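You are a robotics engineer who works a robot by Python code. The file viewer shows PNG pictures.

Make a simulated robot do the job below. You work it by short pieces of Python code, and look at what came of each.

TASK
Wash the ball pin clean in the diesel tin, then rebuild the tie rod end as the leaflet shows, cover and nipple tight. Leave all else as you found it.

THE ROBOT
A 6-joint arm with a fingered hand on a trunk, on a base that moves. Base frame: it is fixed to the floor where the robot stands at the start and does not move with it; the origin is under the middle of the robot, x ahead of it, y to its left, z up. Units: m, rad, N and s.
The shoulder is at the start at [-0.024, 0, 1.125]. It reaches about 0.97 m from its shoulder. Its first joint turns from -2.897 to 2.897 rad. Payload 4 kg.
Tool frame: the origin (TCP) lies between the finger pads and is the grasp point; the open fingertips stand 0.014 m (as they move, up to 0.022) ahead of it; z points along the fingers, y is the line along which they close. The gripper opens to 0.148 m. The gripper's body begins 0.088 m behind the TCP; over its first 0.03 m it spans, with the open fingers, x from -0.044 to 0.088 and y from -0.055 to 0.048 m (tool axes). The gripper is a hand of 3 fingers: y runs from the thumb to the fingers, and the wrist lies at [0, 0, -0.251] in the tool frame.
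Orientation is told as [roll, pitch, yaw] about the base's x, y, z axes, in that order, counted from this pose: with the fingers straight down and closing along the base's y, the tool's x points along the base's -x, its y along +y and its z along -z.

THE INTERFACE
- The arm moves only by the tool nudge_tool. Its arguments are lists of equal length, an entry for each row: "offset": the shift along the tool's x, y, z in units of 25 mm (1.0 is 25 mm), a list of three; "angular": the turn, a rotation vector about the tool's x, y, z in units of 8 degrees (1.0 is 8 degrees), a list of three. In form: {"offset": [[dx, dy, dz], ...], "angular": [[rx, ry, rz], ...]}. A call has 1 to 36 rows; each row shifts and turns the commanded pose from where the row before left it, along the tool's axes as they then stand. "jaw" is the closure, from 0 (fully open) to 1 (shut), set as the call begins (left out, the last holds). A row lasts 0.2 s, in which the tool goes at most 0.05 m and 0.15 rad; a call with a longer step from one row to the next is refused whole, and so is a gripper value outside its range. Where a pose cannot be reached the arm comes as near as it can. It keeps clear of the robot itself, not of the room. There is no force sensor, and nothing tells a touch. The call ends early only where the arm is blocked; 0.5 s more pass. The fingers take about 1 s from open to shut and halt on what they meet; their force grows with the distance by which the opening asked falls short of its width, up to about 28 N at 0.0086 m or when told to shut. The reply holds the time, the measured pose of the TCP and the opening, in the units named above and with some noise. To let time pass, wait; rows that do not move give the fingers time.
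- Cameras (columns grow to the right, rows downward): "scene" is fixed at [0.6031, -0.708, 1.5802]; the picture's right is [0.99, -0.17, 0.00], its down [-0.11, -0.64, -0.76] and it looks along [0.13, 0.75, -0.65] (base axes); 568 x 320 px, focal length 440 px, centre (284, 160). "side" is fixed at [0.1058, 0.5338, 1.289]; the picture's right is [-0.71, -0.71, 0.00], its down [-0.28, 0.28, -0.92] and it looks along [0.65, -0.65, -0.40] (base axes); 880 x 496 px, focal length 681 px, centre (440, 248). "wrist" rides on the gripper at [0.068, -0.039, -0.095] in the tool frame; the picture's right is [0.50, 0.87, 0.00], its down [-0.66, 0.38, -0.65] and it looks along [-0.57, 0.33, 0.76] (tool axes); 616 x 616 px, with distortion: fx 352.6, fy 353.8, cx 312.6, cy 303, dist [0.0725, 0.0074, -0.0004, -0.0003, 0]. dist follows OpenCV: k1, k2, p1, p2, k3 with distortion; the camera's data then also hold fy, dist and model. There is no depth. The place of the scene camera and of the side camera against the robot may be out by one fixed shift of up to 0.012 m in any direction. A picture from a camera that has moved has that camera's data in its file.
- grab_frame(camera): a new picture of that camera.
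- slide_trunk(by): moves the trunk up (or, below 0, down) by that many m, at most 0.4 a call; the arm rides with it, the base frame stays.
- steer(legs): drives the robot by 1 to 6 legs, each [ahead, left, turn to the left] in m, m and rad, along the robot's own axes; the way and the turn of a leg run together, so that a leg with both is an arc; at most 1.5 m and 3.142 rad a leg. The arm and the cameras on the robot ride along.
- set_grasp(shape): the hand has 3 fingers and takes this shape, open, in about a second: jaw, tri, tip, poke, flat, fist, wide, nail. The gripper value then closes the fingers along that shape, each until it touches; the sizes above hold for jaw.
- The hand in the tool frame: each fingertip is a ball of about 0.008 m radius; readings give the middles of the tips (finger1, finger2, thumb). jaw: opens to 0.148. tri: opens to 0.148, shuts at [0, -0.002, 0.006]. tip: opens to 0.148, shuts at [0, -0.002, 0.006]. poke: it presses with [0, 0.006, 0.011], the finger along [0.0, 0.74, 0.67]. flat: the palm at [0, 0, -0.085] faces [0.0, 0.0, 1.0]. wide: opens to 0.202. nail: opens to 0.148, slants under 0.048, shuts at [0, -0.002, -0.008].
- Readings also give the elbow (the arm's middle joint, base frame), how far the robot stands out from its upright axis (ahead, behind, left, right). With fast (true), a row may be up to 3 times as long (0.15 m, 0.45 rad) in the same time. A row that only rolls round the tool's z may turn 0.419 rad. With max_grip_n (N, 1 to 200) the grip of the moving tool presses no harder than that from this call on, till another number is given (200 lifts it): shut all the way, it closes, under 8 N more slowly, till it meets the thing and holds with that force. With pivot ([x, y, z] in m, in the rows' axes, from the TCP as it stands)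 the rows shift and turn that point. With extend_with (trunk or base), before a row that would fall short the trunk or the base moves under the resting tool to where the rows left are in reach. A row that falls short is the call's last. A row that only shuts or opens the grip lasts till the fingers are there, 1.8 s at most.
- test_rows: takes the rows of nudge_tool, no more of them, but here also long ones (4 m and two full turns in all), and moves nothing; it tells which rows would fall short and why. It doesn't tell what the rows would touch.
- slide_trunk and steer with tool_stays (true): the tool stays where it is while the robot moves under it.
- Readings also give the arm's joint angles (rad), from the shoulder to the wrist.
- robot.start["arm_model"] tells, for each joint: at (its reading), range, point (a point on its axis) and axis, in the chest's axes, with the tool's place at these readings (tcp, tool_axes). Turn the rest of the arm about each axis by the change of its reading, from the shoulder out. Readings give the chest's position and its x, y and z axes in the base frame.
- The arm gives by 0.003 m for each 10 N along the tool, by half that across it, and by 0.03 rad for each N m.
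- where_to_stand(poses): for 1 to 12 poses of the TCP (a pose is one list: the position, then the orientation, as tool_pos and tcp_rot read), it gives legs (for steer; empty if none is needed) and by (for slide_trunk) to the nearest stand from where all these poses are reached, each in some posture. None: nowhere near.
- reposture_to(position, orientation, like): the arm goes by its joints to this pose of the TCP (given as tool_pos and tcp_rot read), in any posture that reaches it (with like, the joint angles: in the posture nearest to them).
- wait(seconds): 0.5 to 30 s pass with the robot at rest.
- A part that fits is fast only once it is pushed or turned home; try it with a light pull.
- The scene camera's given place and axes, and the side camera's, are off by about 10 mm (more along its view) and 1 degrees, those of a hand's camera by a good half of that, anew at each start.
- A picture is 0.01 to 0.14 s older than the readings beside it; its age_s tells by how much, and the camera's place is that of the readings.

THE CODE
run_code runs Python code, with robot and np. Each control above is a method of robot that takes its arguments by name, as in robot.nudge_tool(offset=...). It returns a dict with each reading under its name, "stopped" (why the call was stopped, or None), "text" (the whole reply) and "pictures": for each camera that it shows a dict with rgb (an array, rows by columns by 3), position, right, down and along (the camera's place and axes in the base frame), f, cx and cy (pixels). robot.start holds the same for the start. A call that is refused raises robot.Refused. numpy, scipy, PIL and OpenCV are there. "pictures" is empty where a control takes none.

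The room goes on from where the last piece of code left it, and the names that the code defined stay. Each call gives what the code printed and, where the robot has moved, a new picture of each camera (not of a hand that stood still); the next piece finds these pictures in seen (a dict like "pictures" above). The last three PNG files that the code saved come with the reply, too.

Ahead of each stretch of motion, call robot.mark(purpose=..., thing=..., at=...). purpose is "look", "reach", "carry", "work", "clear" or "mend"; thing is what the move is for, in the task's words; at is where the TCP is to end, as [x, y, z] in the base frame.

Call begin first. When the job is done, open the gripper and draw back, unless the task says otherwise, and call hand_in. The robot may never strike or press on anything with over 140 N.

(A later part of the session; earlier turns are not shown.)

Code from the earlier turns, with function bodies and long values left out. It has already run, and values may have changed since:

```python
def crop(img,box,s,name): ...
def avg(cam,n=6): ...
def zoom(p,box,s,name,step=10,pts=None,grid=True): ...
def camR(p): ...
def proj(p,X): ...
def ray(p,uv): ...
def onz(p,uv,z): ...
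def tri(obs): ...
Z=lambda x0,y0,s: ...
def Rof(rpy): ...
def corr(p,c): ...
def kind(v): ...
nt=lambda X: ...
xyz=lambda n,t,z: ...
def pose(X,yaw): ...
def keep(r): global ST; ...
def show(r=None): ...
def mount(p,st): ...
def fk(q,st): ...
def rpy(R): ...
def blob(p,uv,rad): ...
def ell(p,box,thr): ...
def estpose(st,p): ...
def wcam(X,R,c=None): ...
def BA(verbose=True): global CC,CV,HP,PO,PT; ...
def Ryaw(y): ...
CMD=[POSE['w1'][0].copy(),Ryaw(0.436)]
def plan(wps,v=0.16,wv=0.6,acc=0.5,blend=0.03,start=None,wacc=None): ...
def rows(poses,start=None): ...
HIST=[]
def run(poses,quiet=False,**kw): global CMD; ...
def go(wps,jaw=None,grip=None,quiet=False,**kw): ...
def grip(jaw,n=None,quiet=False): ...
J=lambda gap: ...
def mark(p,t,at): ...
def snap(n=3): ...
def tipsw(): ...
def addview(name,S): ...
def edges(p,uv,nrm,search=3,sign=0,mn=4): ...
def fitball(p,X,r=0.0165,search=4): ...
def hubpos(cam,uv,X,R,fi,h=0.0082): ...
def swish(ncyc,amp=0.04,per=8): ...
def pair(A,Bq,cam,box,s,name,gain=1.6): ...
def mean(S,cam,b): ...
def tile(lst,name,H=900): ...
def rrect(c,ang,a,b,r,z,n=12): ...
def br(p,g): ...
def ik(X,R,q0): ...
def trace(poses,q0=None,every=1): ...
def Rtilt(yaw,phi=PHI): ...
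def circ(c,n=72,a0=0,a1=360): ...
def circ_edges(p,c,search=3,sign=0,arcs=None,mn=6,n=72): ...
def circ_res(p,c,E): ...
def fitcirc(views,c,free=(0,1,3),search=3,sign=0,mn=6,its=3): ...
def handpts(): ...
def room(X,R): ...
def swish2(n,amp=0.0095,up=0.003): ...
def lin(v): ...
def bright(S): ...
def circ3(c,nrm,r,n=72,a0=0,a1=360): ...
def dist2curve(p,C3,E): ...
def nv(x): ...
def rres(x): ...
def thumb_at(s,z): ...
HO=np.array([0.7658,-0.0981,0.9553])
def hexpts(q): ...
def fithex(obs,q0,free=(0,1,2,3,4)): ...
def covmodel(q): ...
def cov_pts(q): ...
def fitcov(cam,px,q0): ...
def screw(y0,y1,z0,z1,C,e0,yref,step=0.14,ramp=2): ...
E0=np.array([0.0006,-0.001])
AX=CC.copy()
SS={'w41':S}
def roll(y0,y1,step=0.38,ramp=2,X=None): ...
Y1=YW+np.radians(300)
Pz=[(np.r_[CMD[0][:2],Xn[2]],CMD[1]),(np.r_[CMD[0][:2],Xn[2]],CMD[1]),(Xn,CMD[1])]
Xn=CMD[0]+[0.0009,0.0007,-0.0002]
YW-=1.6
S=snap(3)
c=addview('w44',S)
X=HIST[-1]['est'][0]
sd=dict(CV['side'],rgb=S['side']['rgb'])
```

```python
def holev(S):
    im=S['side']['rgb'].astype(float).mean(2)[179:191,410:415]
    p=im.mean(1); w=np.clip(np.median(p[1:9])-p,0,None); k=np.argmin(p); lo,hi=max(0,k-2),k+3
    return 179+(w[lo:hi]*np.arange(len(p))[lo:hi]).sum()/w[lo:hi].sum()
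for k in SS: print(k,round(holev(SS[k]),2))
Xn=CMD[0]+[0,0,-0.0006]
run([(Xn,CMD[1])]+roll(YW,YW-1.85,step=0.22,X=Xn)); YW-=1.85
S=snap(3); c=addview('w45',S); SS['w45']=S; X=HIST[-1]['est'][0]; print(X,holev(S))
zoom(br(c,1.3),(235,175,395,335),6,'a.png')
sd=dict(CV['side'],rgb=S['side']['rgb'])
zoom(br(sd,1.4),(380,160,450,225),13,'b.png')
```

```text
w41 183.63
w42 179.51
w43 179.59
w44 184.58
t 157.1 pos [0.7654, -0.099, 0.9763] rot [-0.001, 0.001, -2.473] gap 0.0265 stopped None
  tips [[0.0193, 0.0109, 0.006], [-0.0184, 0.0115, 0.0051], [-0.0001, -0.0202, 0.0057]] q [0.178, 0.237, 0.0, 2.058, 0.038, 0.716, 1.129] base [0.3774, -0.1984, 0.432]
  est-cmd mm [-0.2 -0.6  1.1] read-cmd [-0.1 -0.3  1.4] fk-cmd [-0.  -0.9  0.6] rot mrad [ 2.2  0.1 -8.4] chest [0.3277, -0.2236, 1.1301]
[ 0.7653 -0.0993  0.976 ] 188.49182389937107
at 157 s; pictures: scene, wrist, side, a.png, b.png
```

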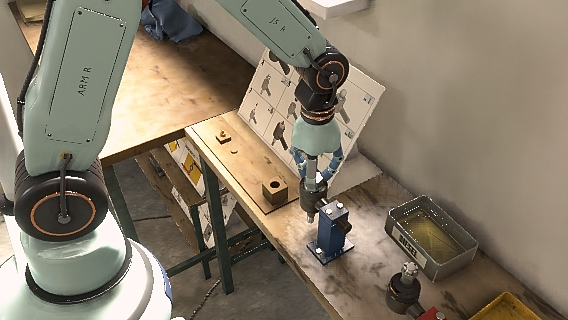

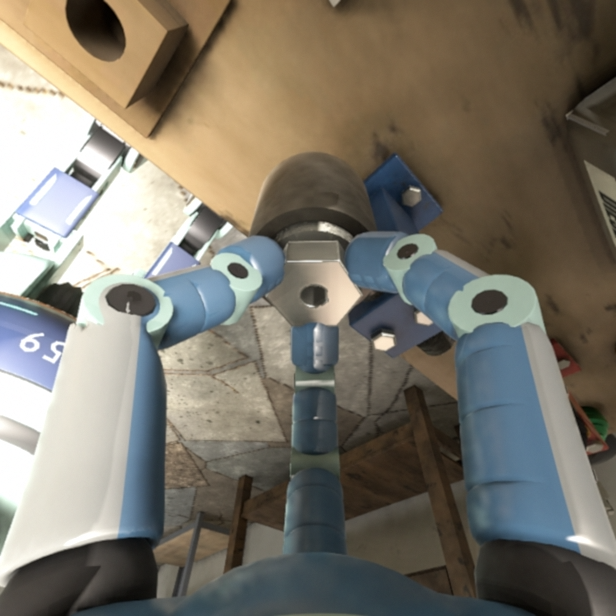

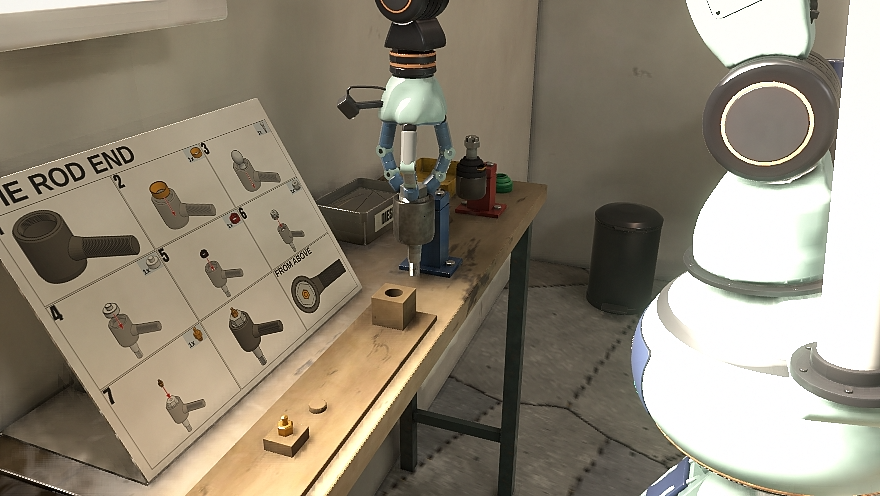

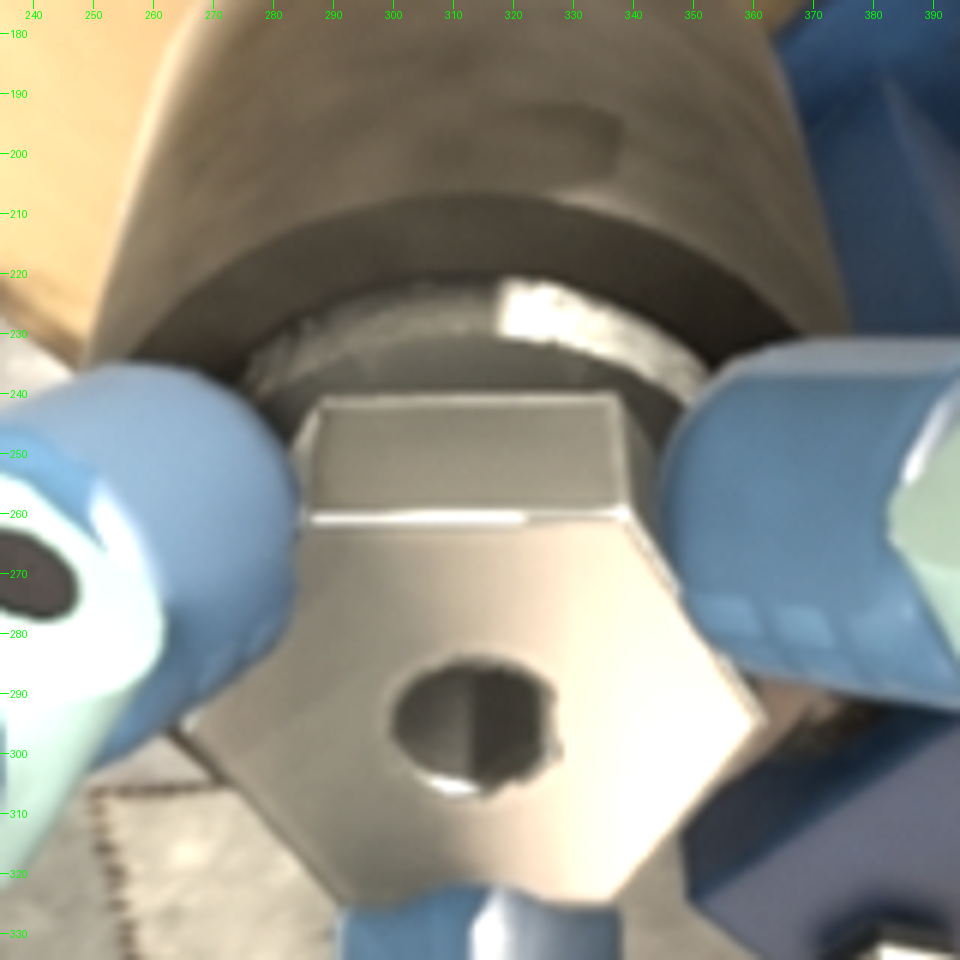

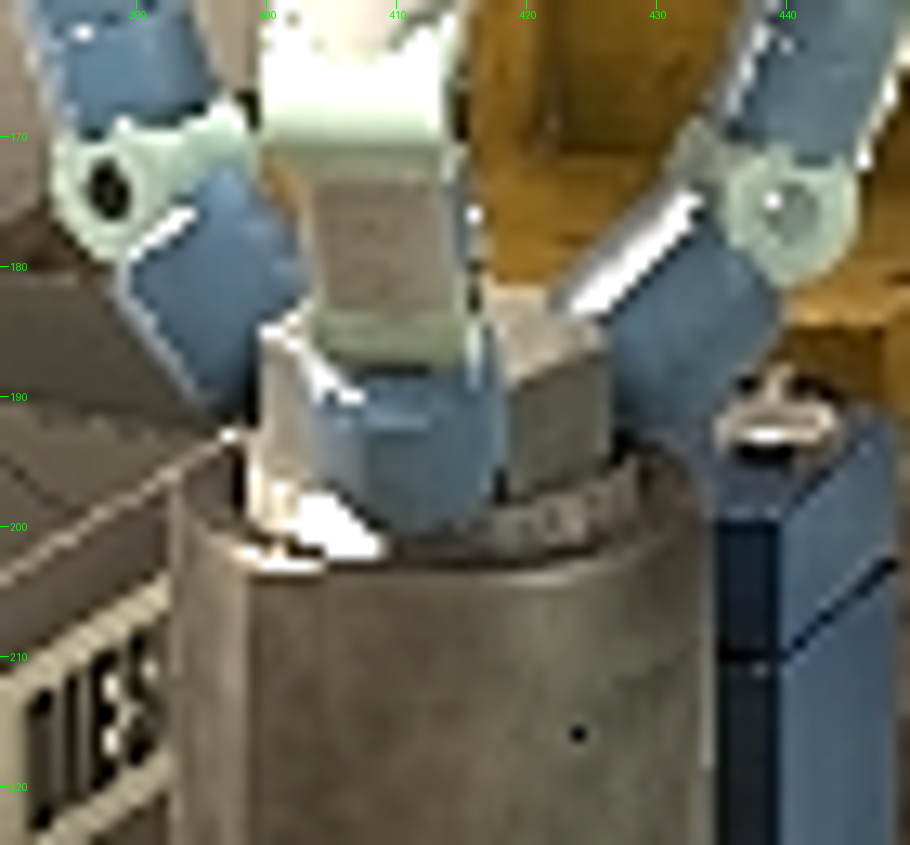

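```python
def look(name,g=1.3):
    global S,c,X,sd
    S=snap(3); c=addview(name,S); SS[name]=S; X=HIST[-1]['est'][0]; print(X)
    zoom(br(c,g),(235,175,395,335),6,'a.png')
    sd=dict(CV['side'],rgb=S['side']['rgb'])
    zoom(br(sd,1.4),(380,160,450,225),13,'b.png')
Xn=CMD[0]+[0,0,-0.0005]
run([(Xn,CMD[1])]+roll(YW,-4.25,step=0.22,X=Xn)); YW=-4.25
look('w46')
```

```text
t 159.8 pos [0.7651, -0.0997, 0.9758] rot [0.004, 0.003, 2.028] gap 0.0263 stopped None
  tips [[0.0191, 0.0101, 0.0066], [-0.0175, 0.0109, 0.0047], [0.0, -0.0211, 0.0058]] q [0.175, 0.237, 0.0, 2.056, 0.03, 0.719, 2.925] base [0.3775, -0.1984, 0.432]
  est-cmd mm [-0.7 -0.5  1. ] read-cmd [-0.4 -1.   1.4] fk-cmd [ 0.4 -0.5  1.5] rot mrad [-4.9  1.3 -5.3] chest [0.328, -0.2232, 1.1301]
[ 0.7648 -0.0992  0.9754]
at 160 s; pictures: scene, wrist, side, a.png, b.png
```

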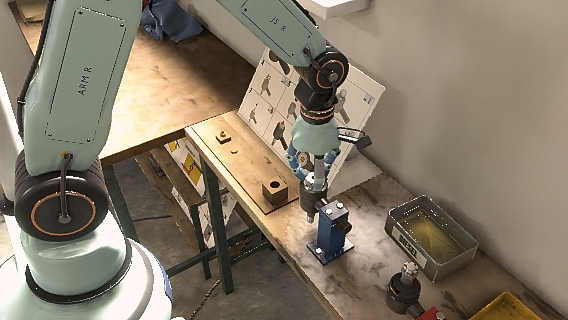

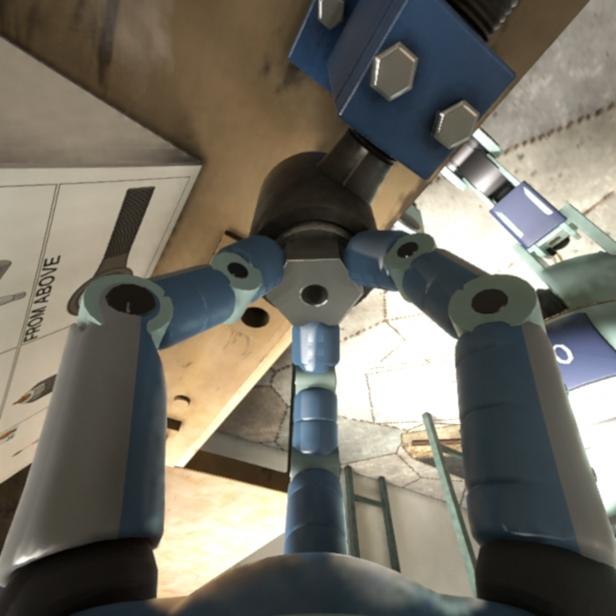

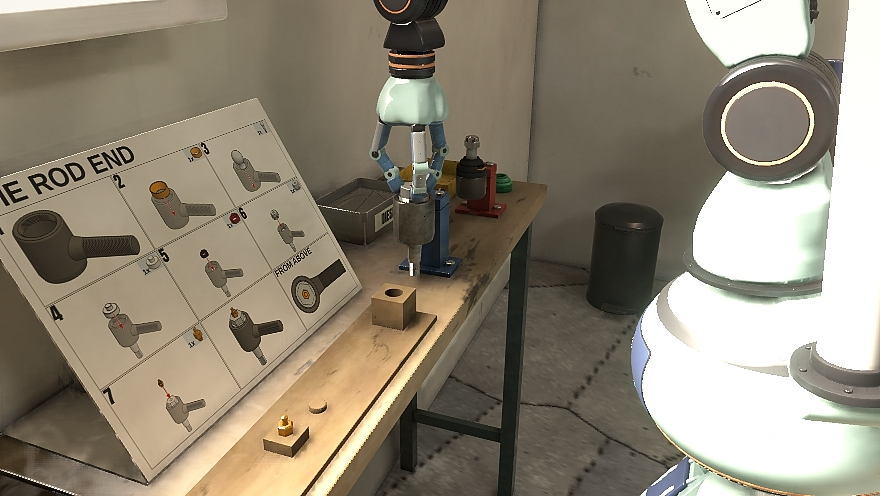

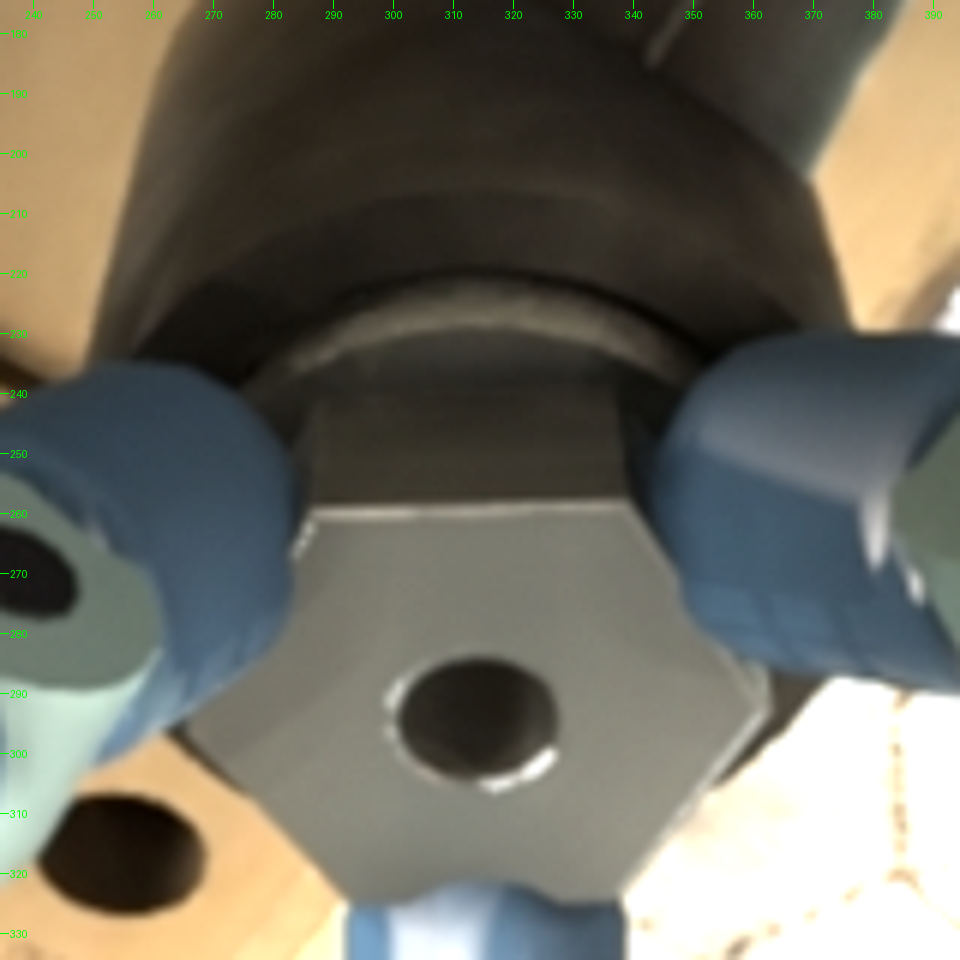

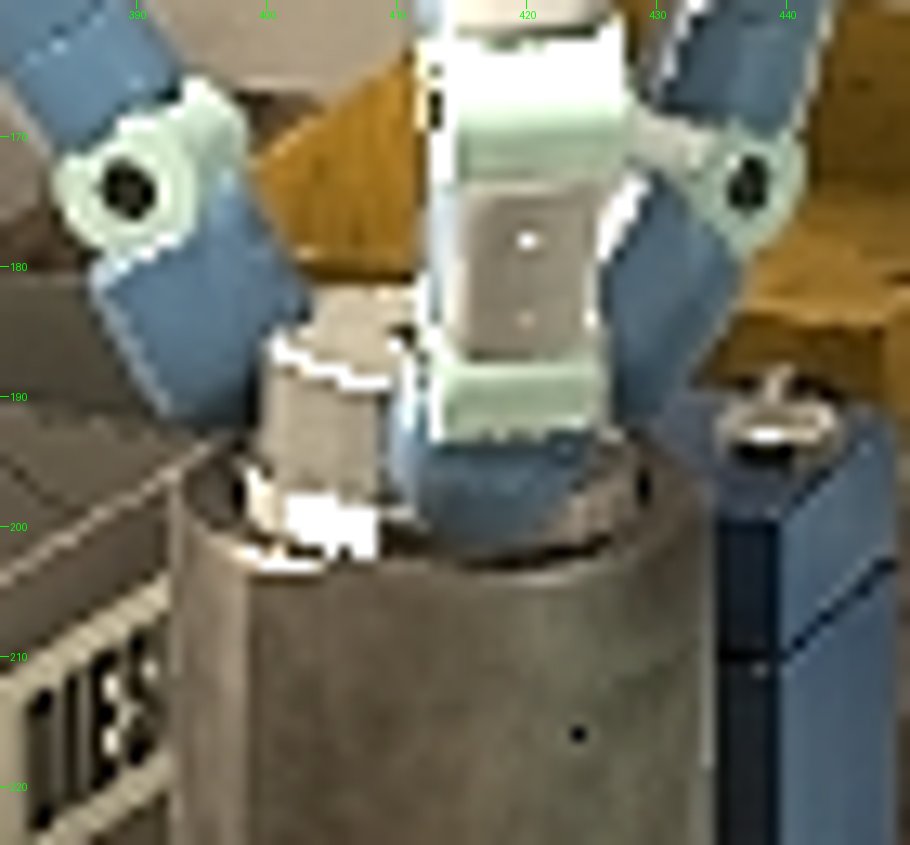

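```python
Xn=np.array([0.7653,-0.0988,CMD[0][2]+0.0001]); Y1=YW+np.radians(302)
run([(Xn,CMD[1])]*3+roll(YW,Y1,X=Xn),jaw=J(0.05)); YW=Y1
look('w47')
```

```text
t 164.8 pos [0.7656, -0.0996, 0.9759] rot [-0.002, 0.001, 1.022] gap 0.0501 stopped None
  tips [[0.0289, 0.0177, 0.0064], [-0.0279, 0.0163, 0.0067], [0.0003, -0.0332, 0.0062]] q [0.176, 0.237, 0.0, 2.056, 0.031, 0.719, -2.356] base [0.3775, -0.1984, 0.432]
  est-cmd mm [0.7 0.4 1.3] read-cmd [ 0.3 -0.8  1.4] fk-cmd [ 0.7 -0.7  1.4] rot mrad [-2.5 -0.8  1.3] chest [0.328, -0.2233, 1.1301]
[ 0.766  -0.0984  0.9758]
at 165 s; pictures: scene, wrist, side, a.png, b.png
```

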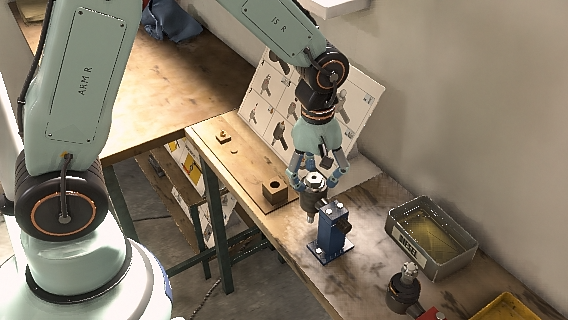

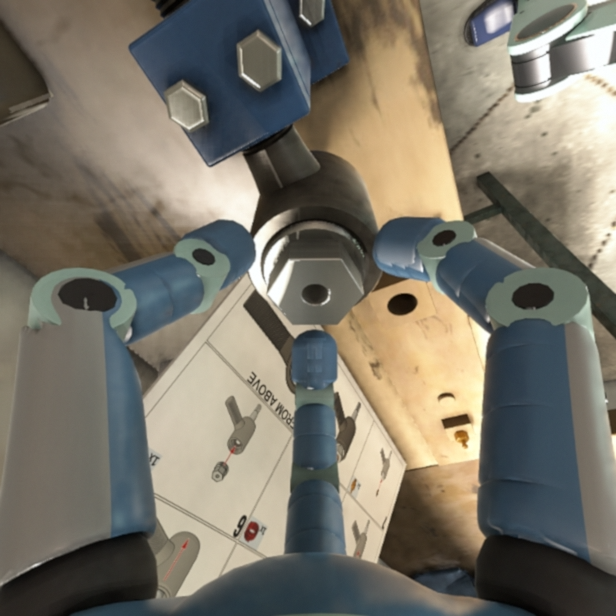

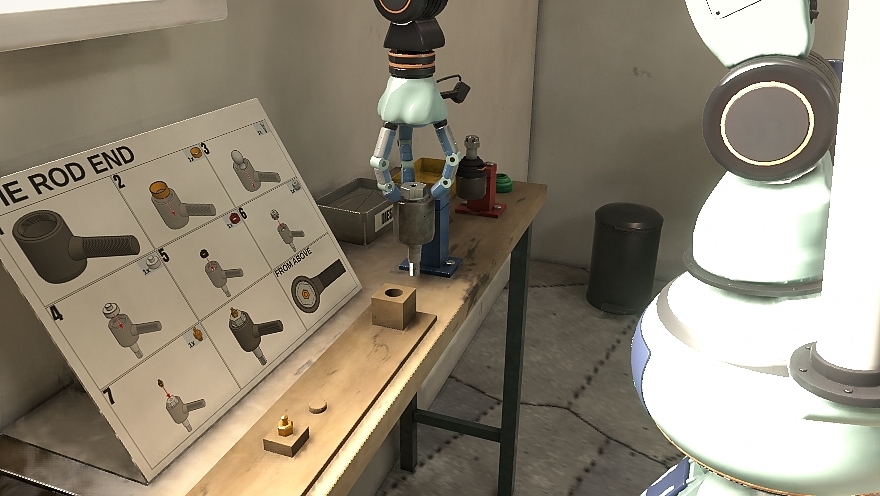

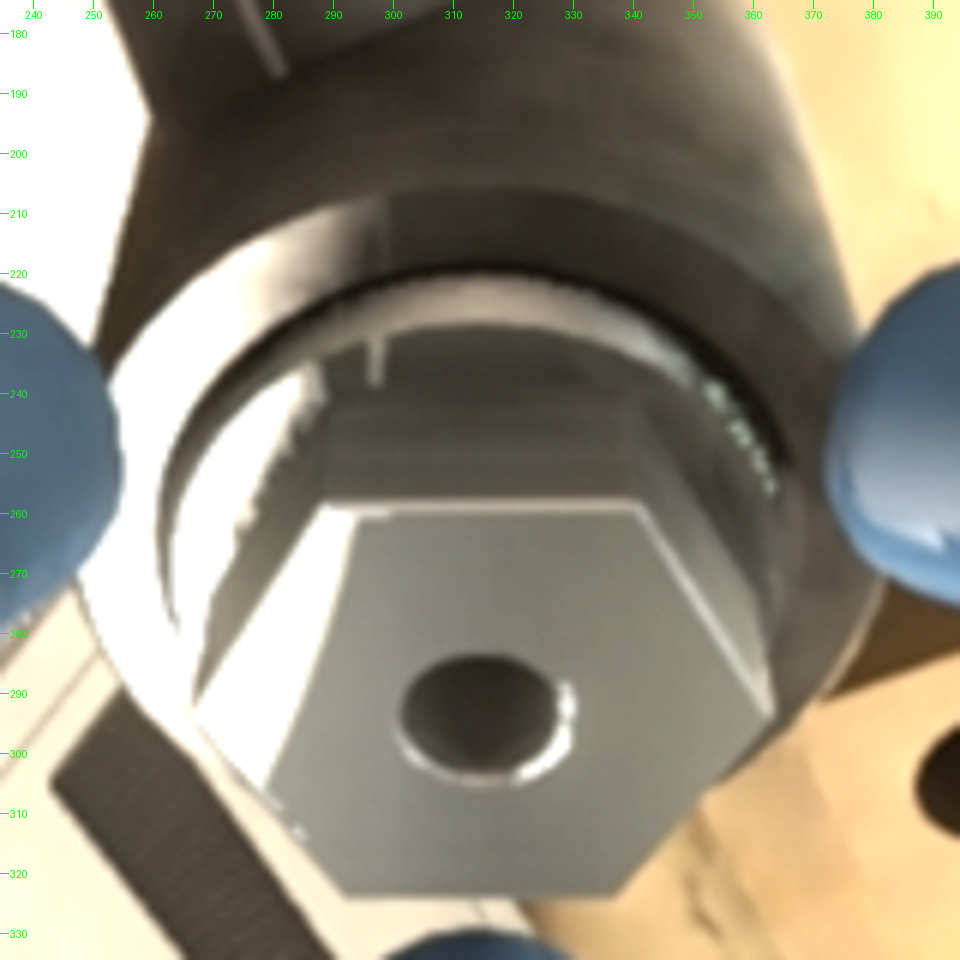

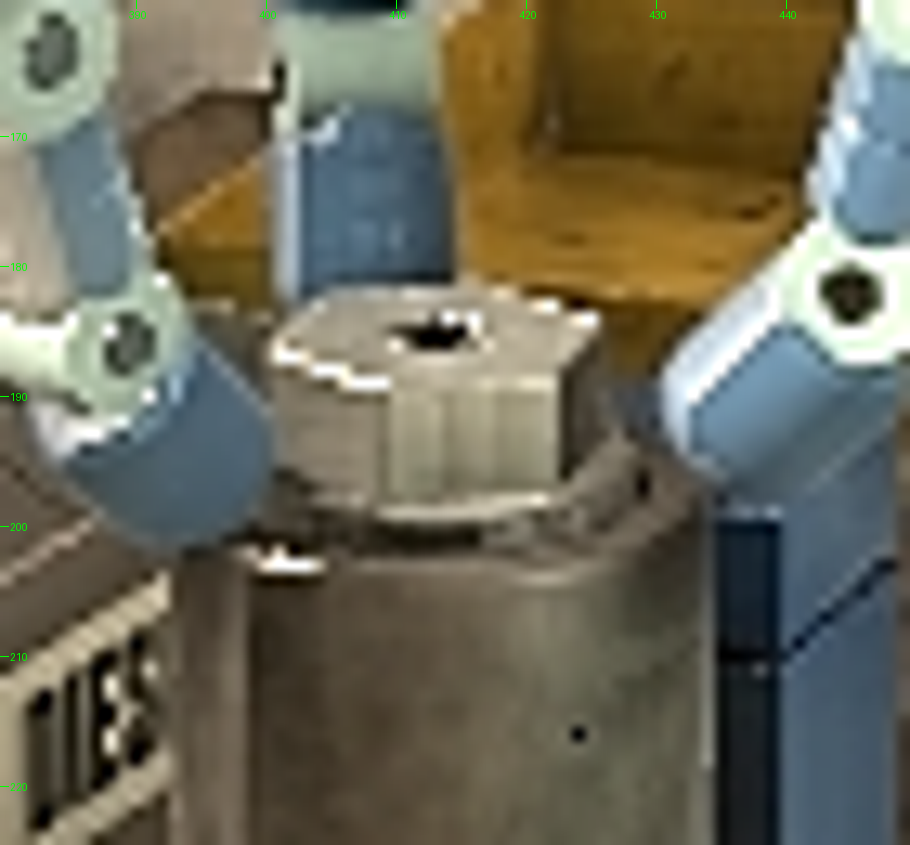

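```python
Xn=CMD[0]+[-0.0004,-0.0002,-0.0008]
run([(Xn,CMD[1])]*5+roll(YW,YW-1.55,step=0.2,X=Xn),jaw=1,max_grip_n=26); YW-=1.55
look('w48')
```

```text
t 168.9 pos [0.7668, -0.0995, 0.9741] rot [0.001, 0.0, -0.535] gap 0.0265 stopped None
  tips [[0.0187, 0.0108, 0.0056], [-0.0187, 0.0112, 0.0057], [0.0003, -0.0209, 0.0065]] q [0.178, 0.237, 0.0, 2.061, 0.038, 0.712, -0.81] base [0.3774, -0.1984, 0.432]
  est-cmd mm [ 1.2 -0.3  0.7] read-cmd [ 1.9 -0.5  0.4] fk-cmd [ 0.6 -0.8  0.8] rot mrad [ 2.  -0.1 -5.2] chest [0.3282, -0.2236, 1.1301]
[ 0.7661 -0.0993  0.9744]
at 169 s; pictures: scene, wrist, side, a.png, b.png
```

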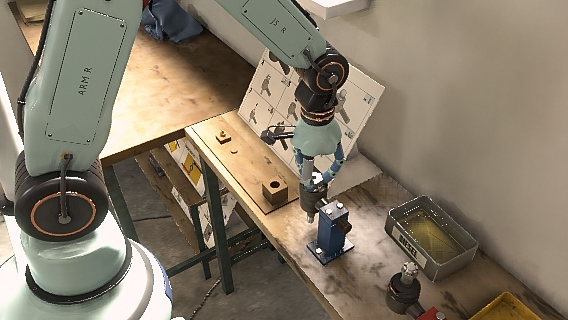

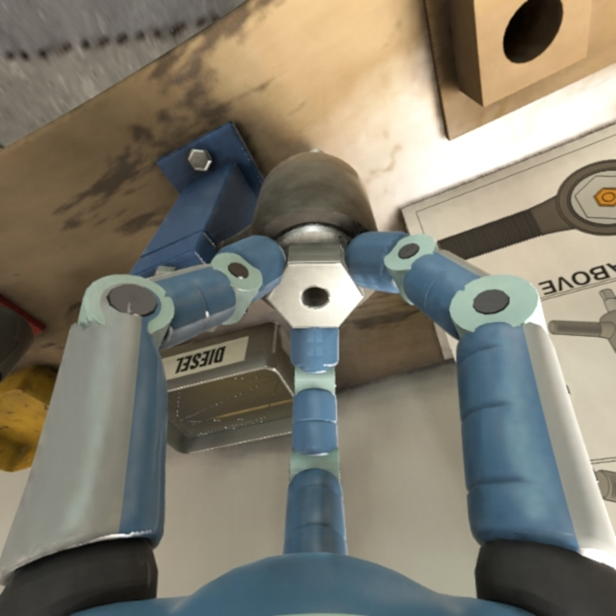

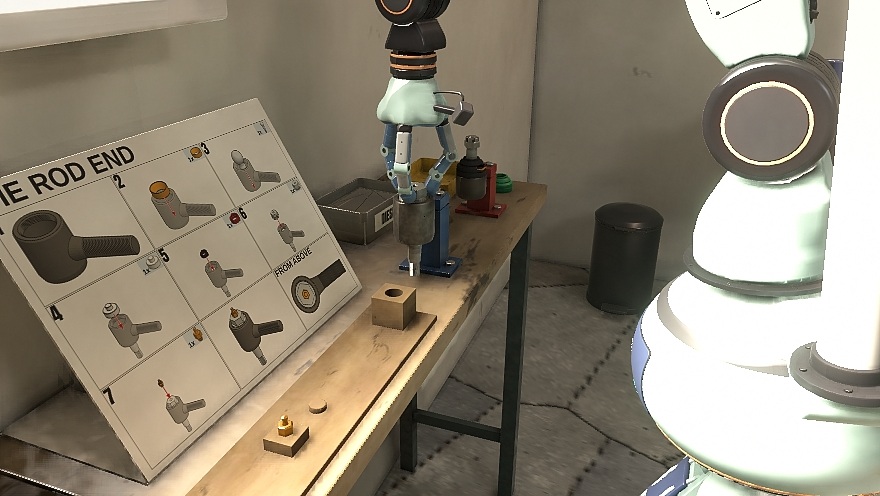

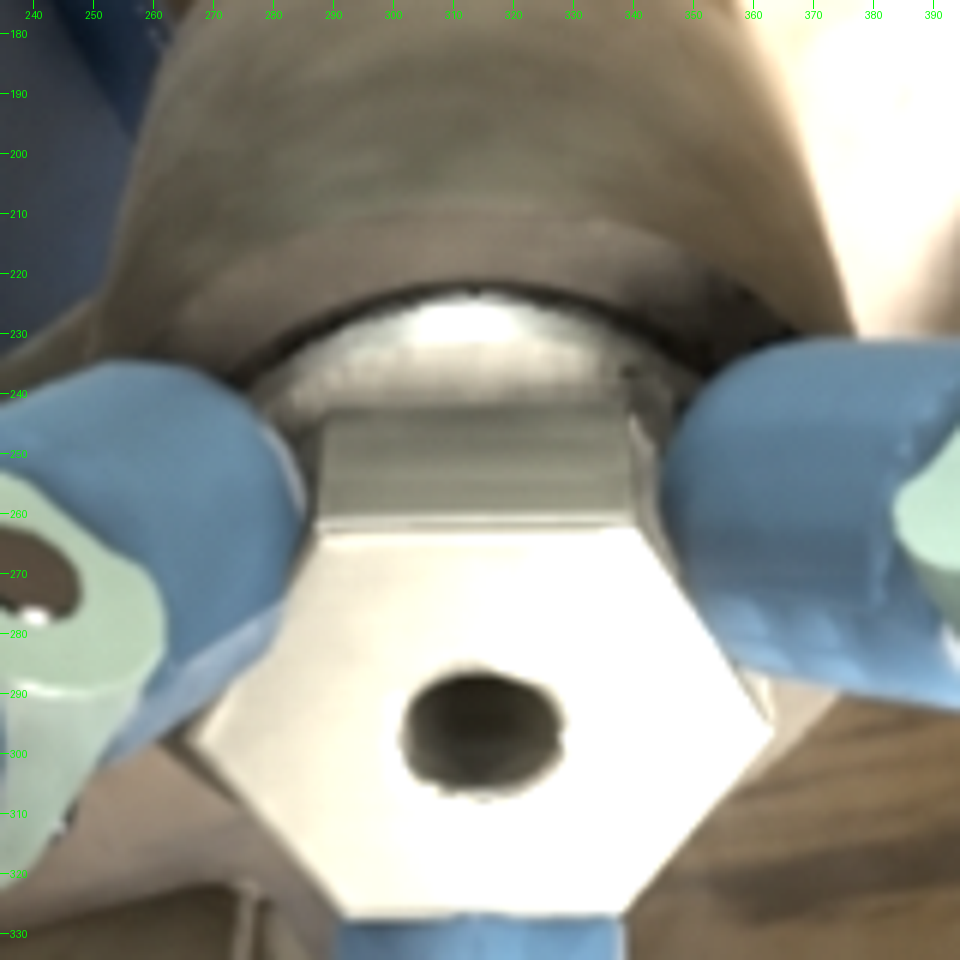

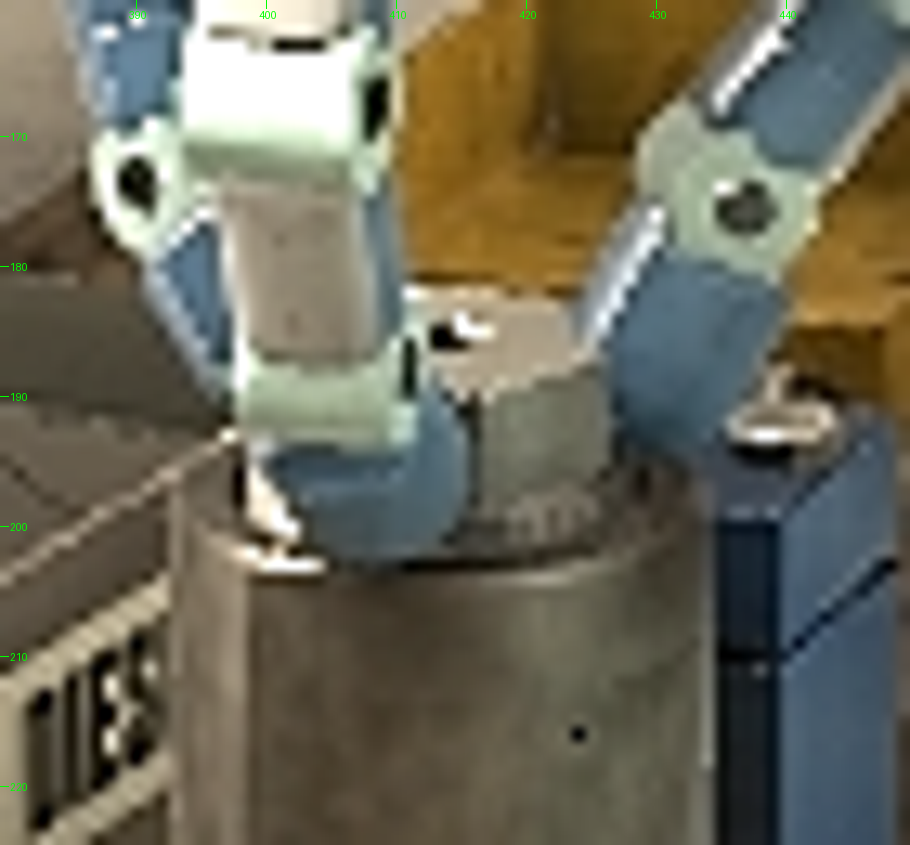

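```python
Xn=CMD[0]+[0,0,-0.0005]
run([(Xn,CMD[1])]+roll(YW,YW-1.85,step=0.22,X=Xn)); YW-=1.85
look('w49')
```

```text
t 172.3 pos [0.7659, -0.0983, 0.9736] rot [0.005, 0.0, -2.378] gap 0.0264 stopped None
  tips [[0.0187, 0.0108, 0.0056], [-0.0187, 0.0112, 0.0057], [0.0003, -0.0209, 0.0065]] q [0.175, 0.237, 0.0, 2.065, 0.03, 0.707, 1.047] base [0.3774, -0.1984, 0.432]
  est-cmd mm [0.5 0.  0.5] read-cmd [1.  0.7 0.4] fk-cmd [-0.1 -0.7  0.2] rot mrad [-3.9 -3.6  1.4] chest [0.3282, -0.2232, 1.1301]
[ 0.7654 -0.099   0.9737]
at 172 s; pictures: scene, wrist, side, a.png, b.png
```

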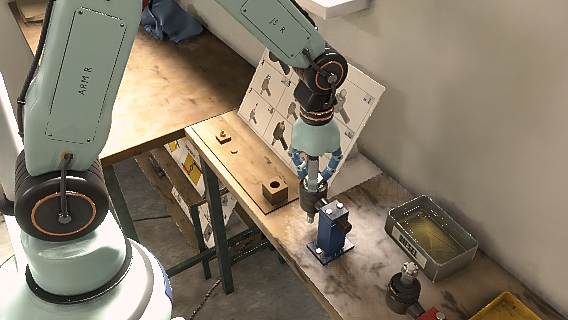

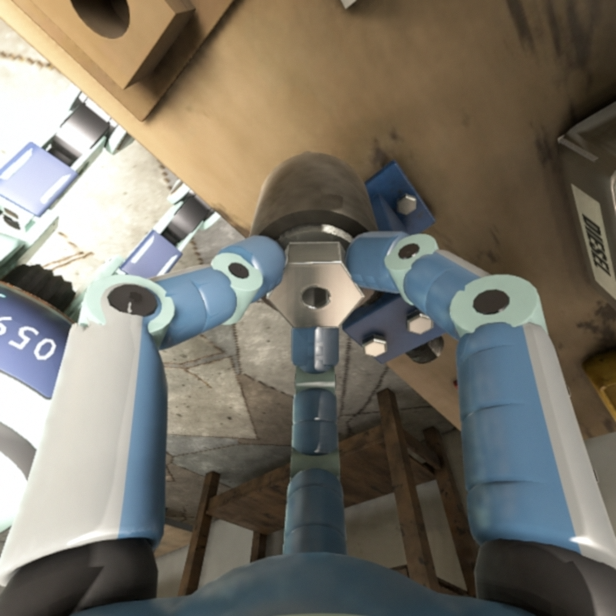

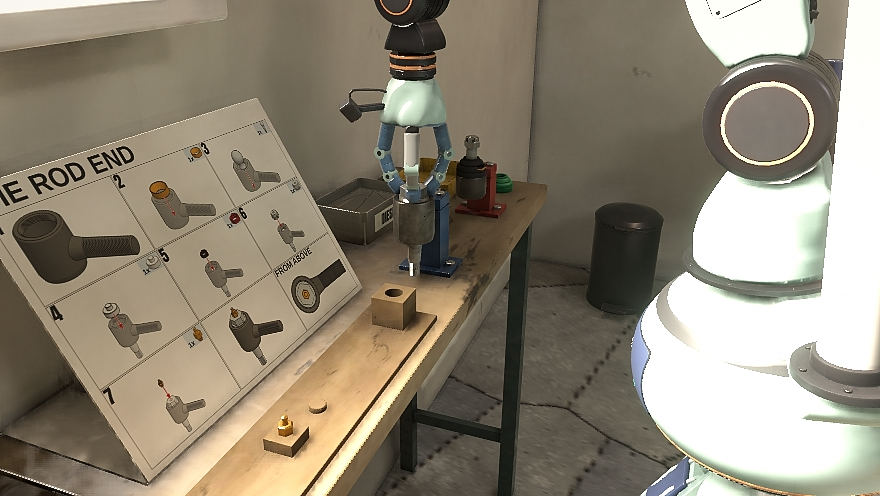

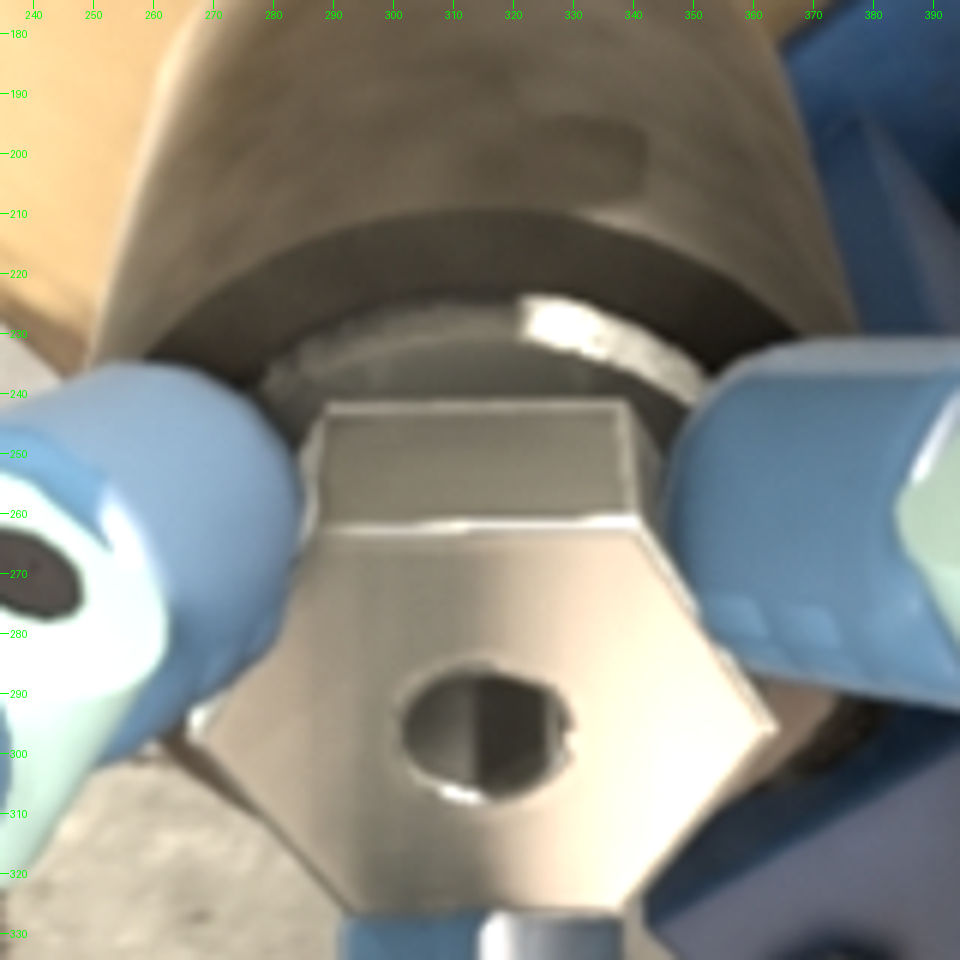

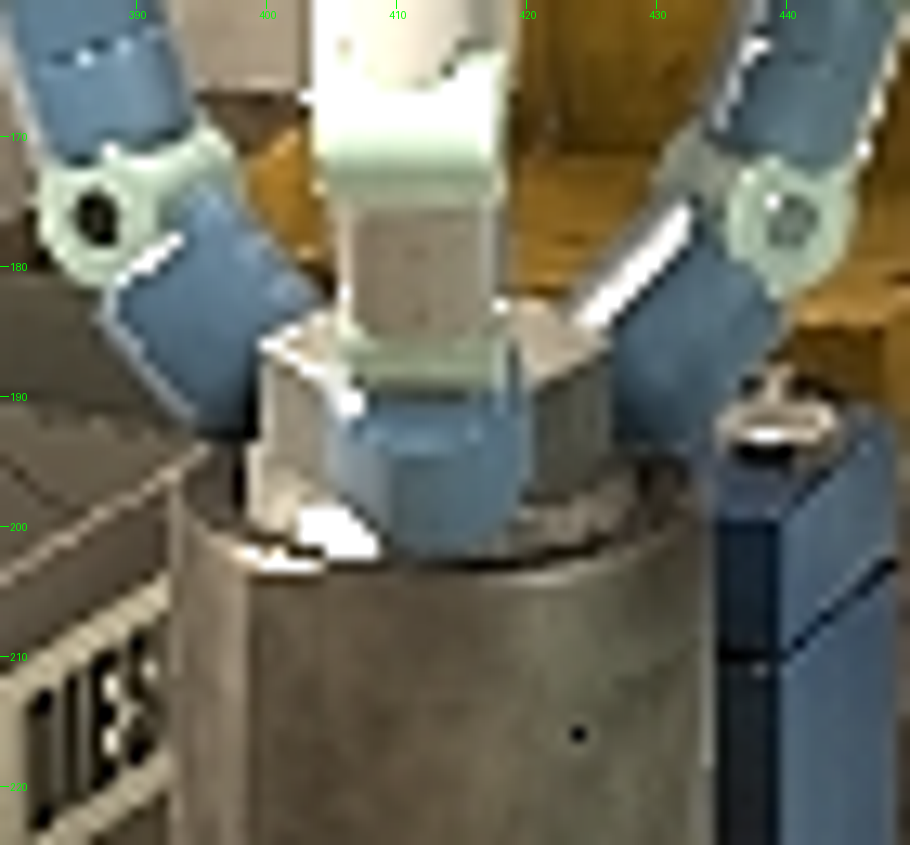

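```python
Xn=CMD[0]+[0,0,-0.0004]
run([(Xn,CMD[1])]+roll(YW,-4.25,step=0.22,X=Xn)); YW=-4.25
look('w50',1.8)
```

```text
t 175.5 pos [0.7667, -0.0983, 0.9722] rot [0.0, 0.003, 2.027] gap 0.0263 stopped None
  tips [[0.0187, 0.0108, 0.0056], [-0.0187, 0.0112, 0.0057], [0.0003, -0.0209, 0.0065]] q [0.175, 0.241, 0.0, 2.058, 0.03, 0.712, 2.923] base [0.3774, -0.1984, 0.432]
  est-cmd mm [0.5 0.8 0. ] read-cmd [ 1.8  0.7 -0.6] fk-cmd [ 1.4 -0.2  0.7] rot mrad [-3.9 -1.  -5.2] chest [0.3282, -0.2232, 1.1301]
[ 0.7654 -0.0982  0.9728]
at 176 s; pictures: scene, wrist, side, a.png, b.png
```

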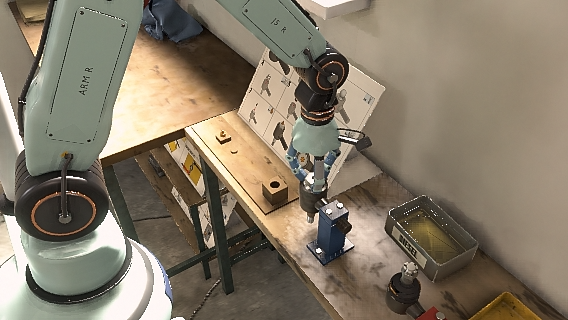

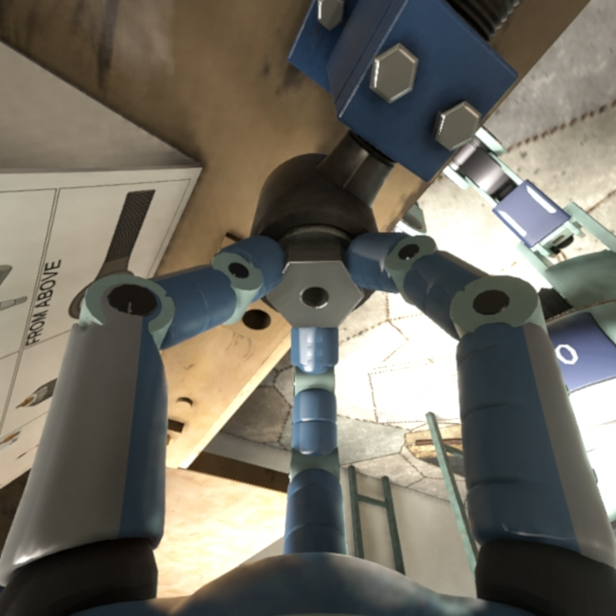

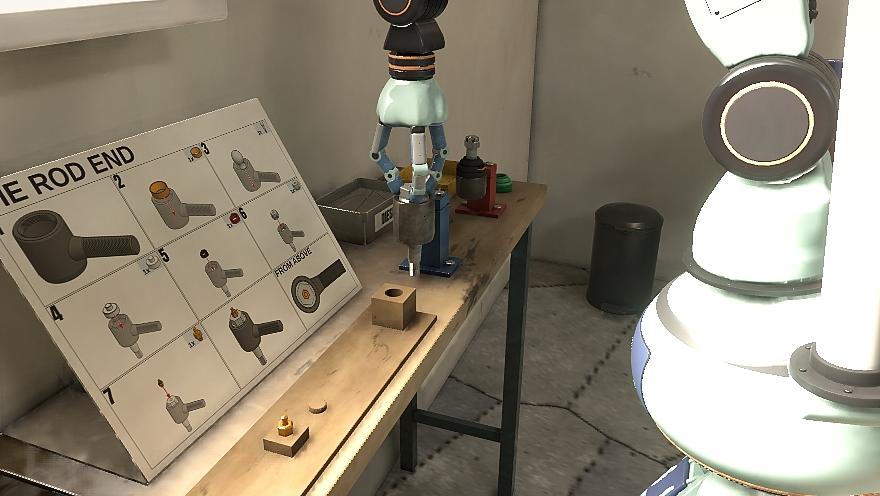

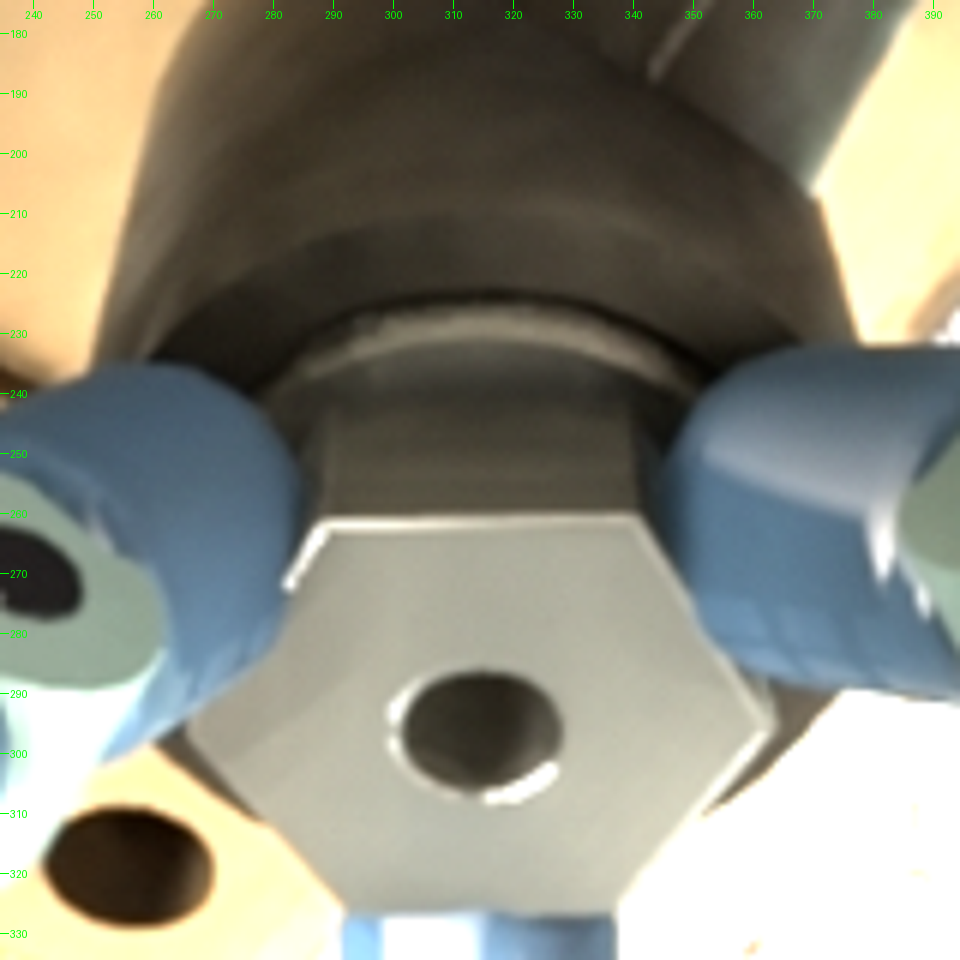

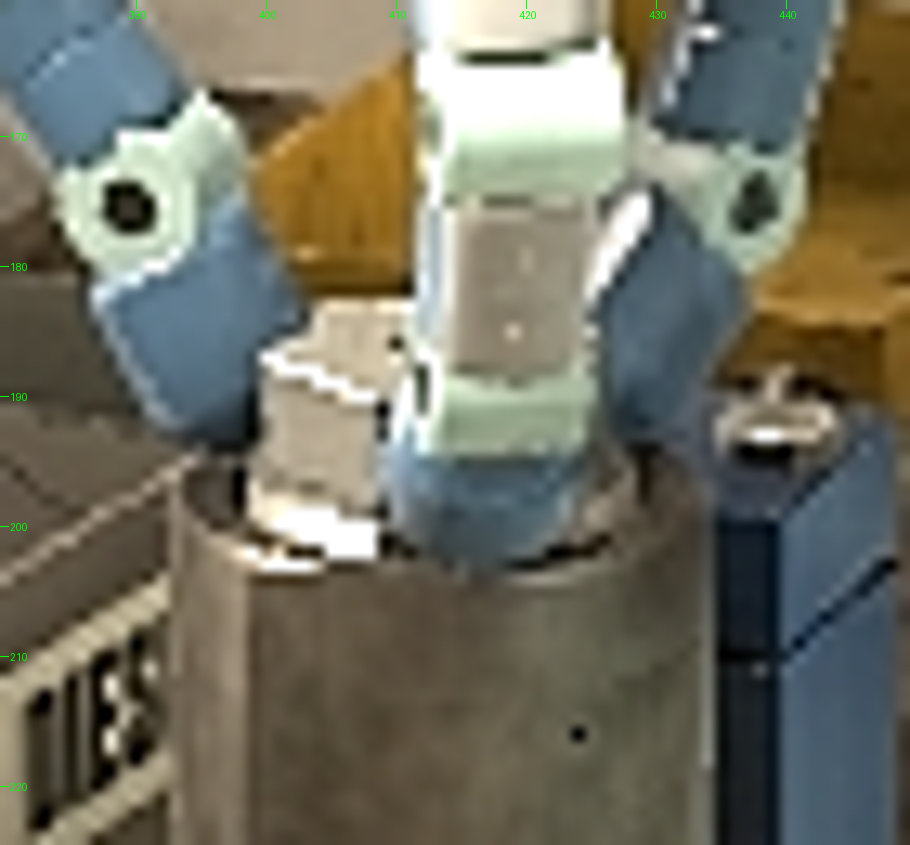

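```python
Xn=np.array([0.7650,-0.0989,0.9732]); Y1=YW+np.radians(301.5)
run([(Xn,CMD[1])]*3+roll(YW,Y1,X=Xn),jaw=J(0.05)); YW=Y1
S47=snap(2)
Xn=CMD[0]+[0,0,-0.0004]
run([(Xn,CMD[1])]*5+roll(YW,YW-1.7,step=0.22,X=Xn),jaw=1,max_grip_n=26); YW-=1.7
look('w51')
pair(SS['w43'],[SS['w47'],S47],'side',(390,172,440,212),9,'c.png',1.4)
```

```text
t 181.0 pos [0.7653, -0.0989, 0.9719] rot [-0.002, 0.0, 1.007] gap 0.0506 stopped None
  tips [[0.0292, 0.0173, 0.0062], [-0.0293, 0.0178, 0.0064], [-0.0003, -0.0335, 0.0054]] q [0.176, 0.239, 0.0, 2.058, 0.035, 0.714, -2.346] base [0.3775, -0.1984, 0.432]
  est-cmd mm [ 0.2  0.9 -0.4] read-cmd [ 0.3  0.  -1.3] fk-cmd [ 0.9 -0.1  1.3] rot mrad [-0.9 -1.  -5. ] chest [0.3281, -0.2233, 1.1301]
t 185.7 pos [0.7649, -0.0987, 0.9734] rot [-0.001, -0.003, -0.695] gap 0.0279 stopped None
  tips [[0.0186, 0.0108, 0.0049], [-0.0178, 0.0111, 0.0044], [0.0001, -0.0201, 0.0054]] q [0.178, 0.239, 0.0, 2.059, 0.033, 0.712, -0.642] base [0.3775, -0.1983, 0.432]
  est-cmd mm [ 0.  -0.2  0.2] read-cmd [-0.1  0.2  0.6] fk-cmd [ 1.3 -1.3  1.4] rot mrad [-1.9 -1.5 -6.7] chest [0.3281, -0.2234, 1.1301]
[ 0.765  -0.0991  0.973 ]
at 186 s; pictures: scene, wrist, side, a.png, b.png, c.png
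```

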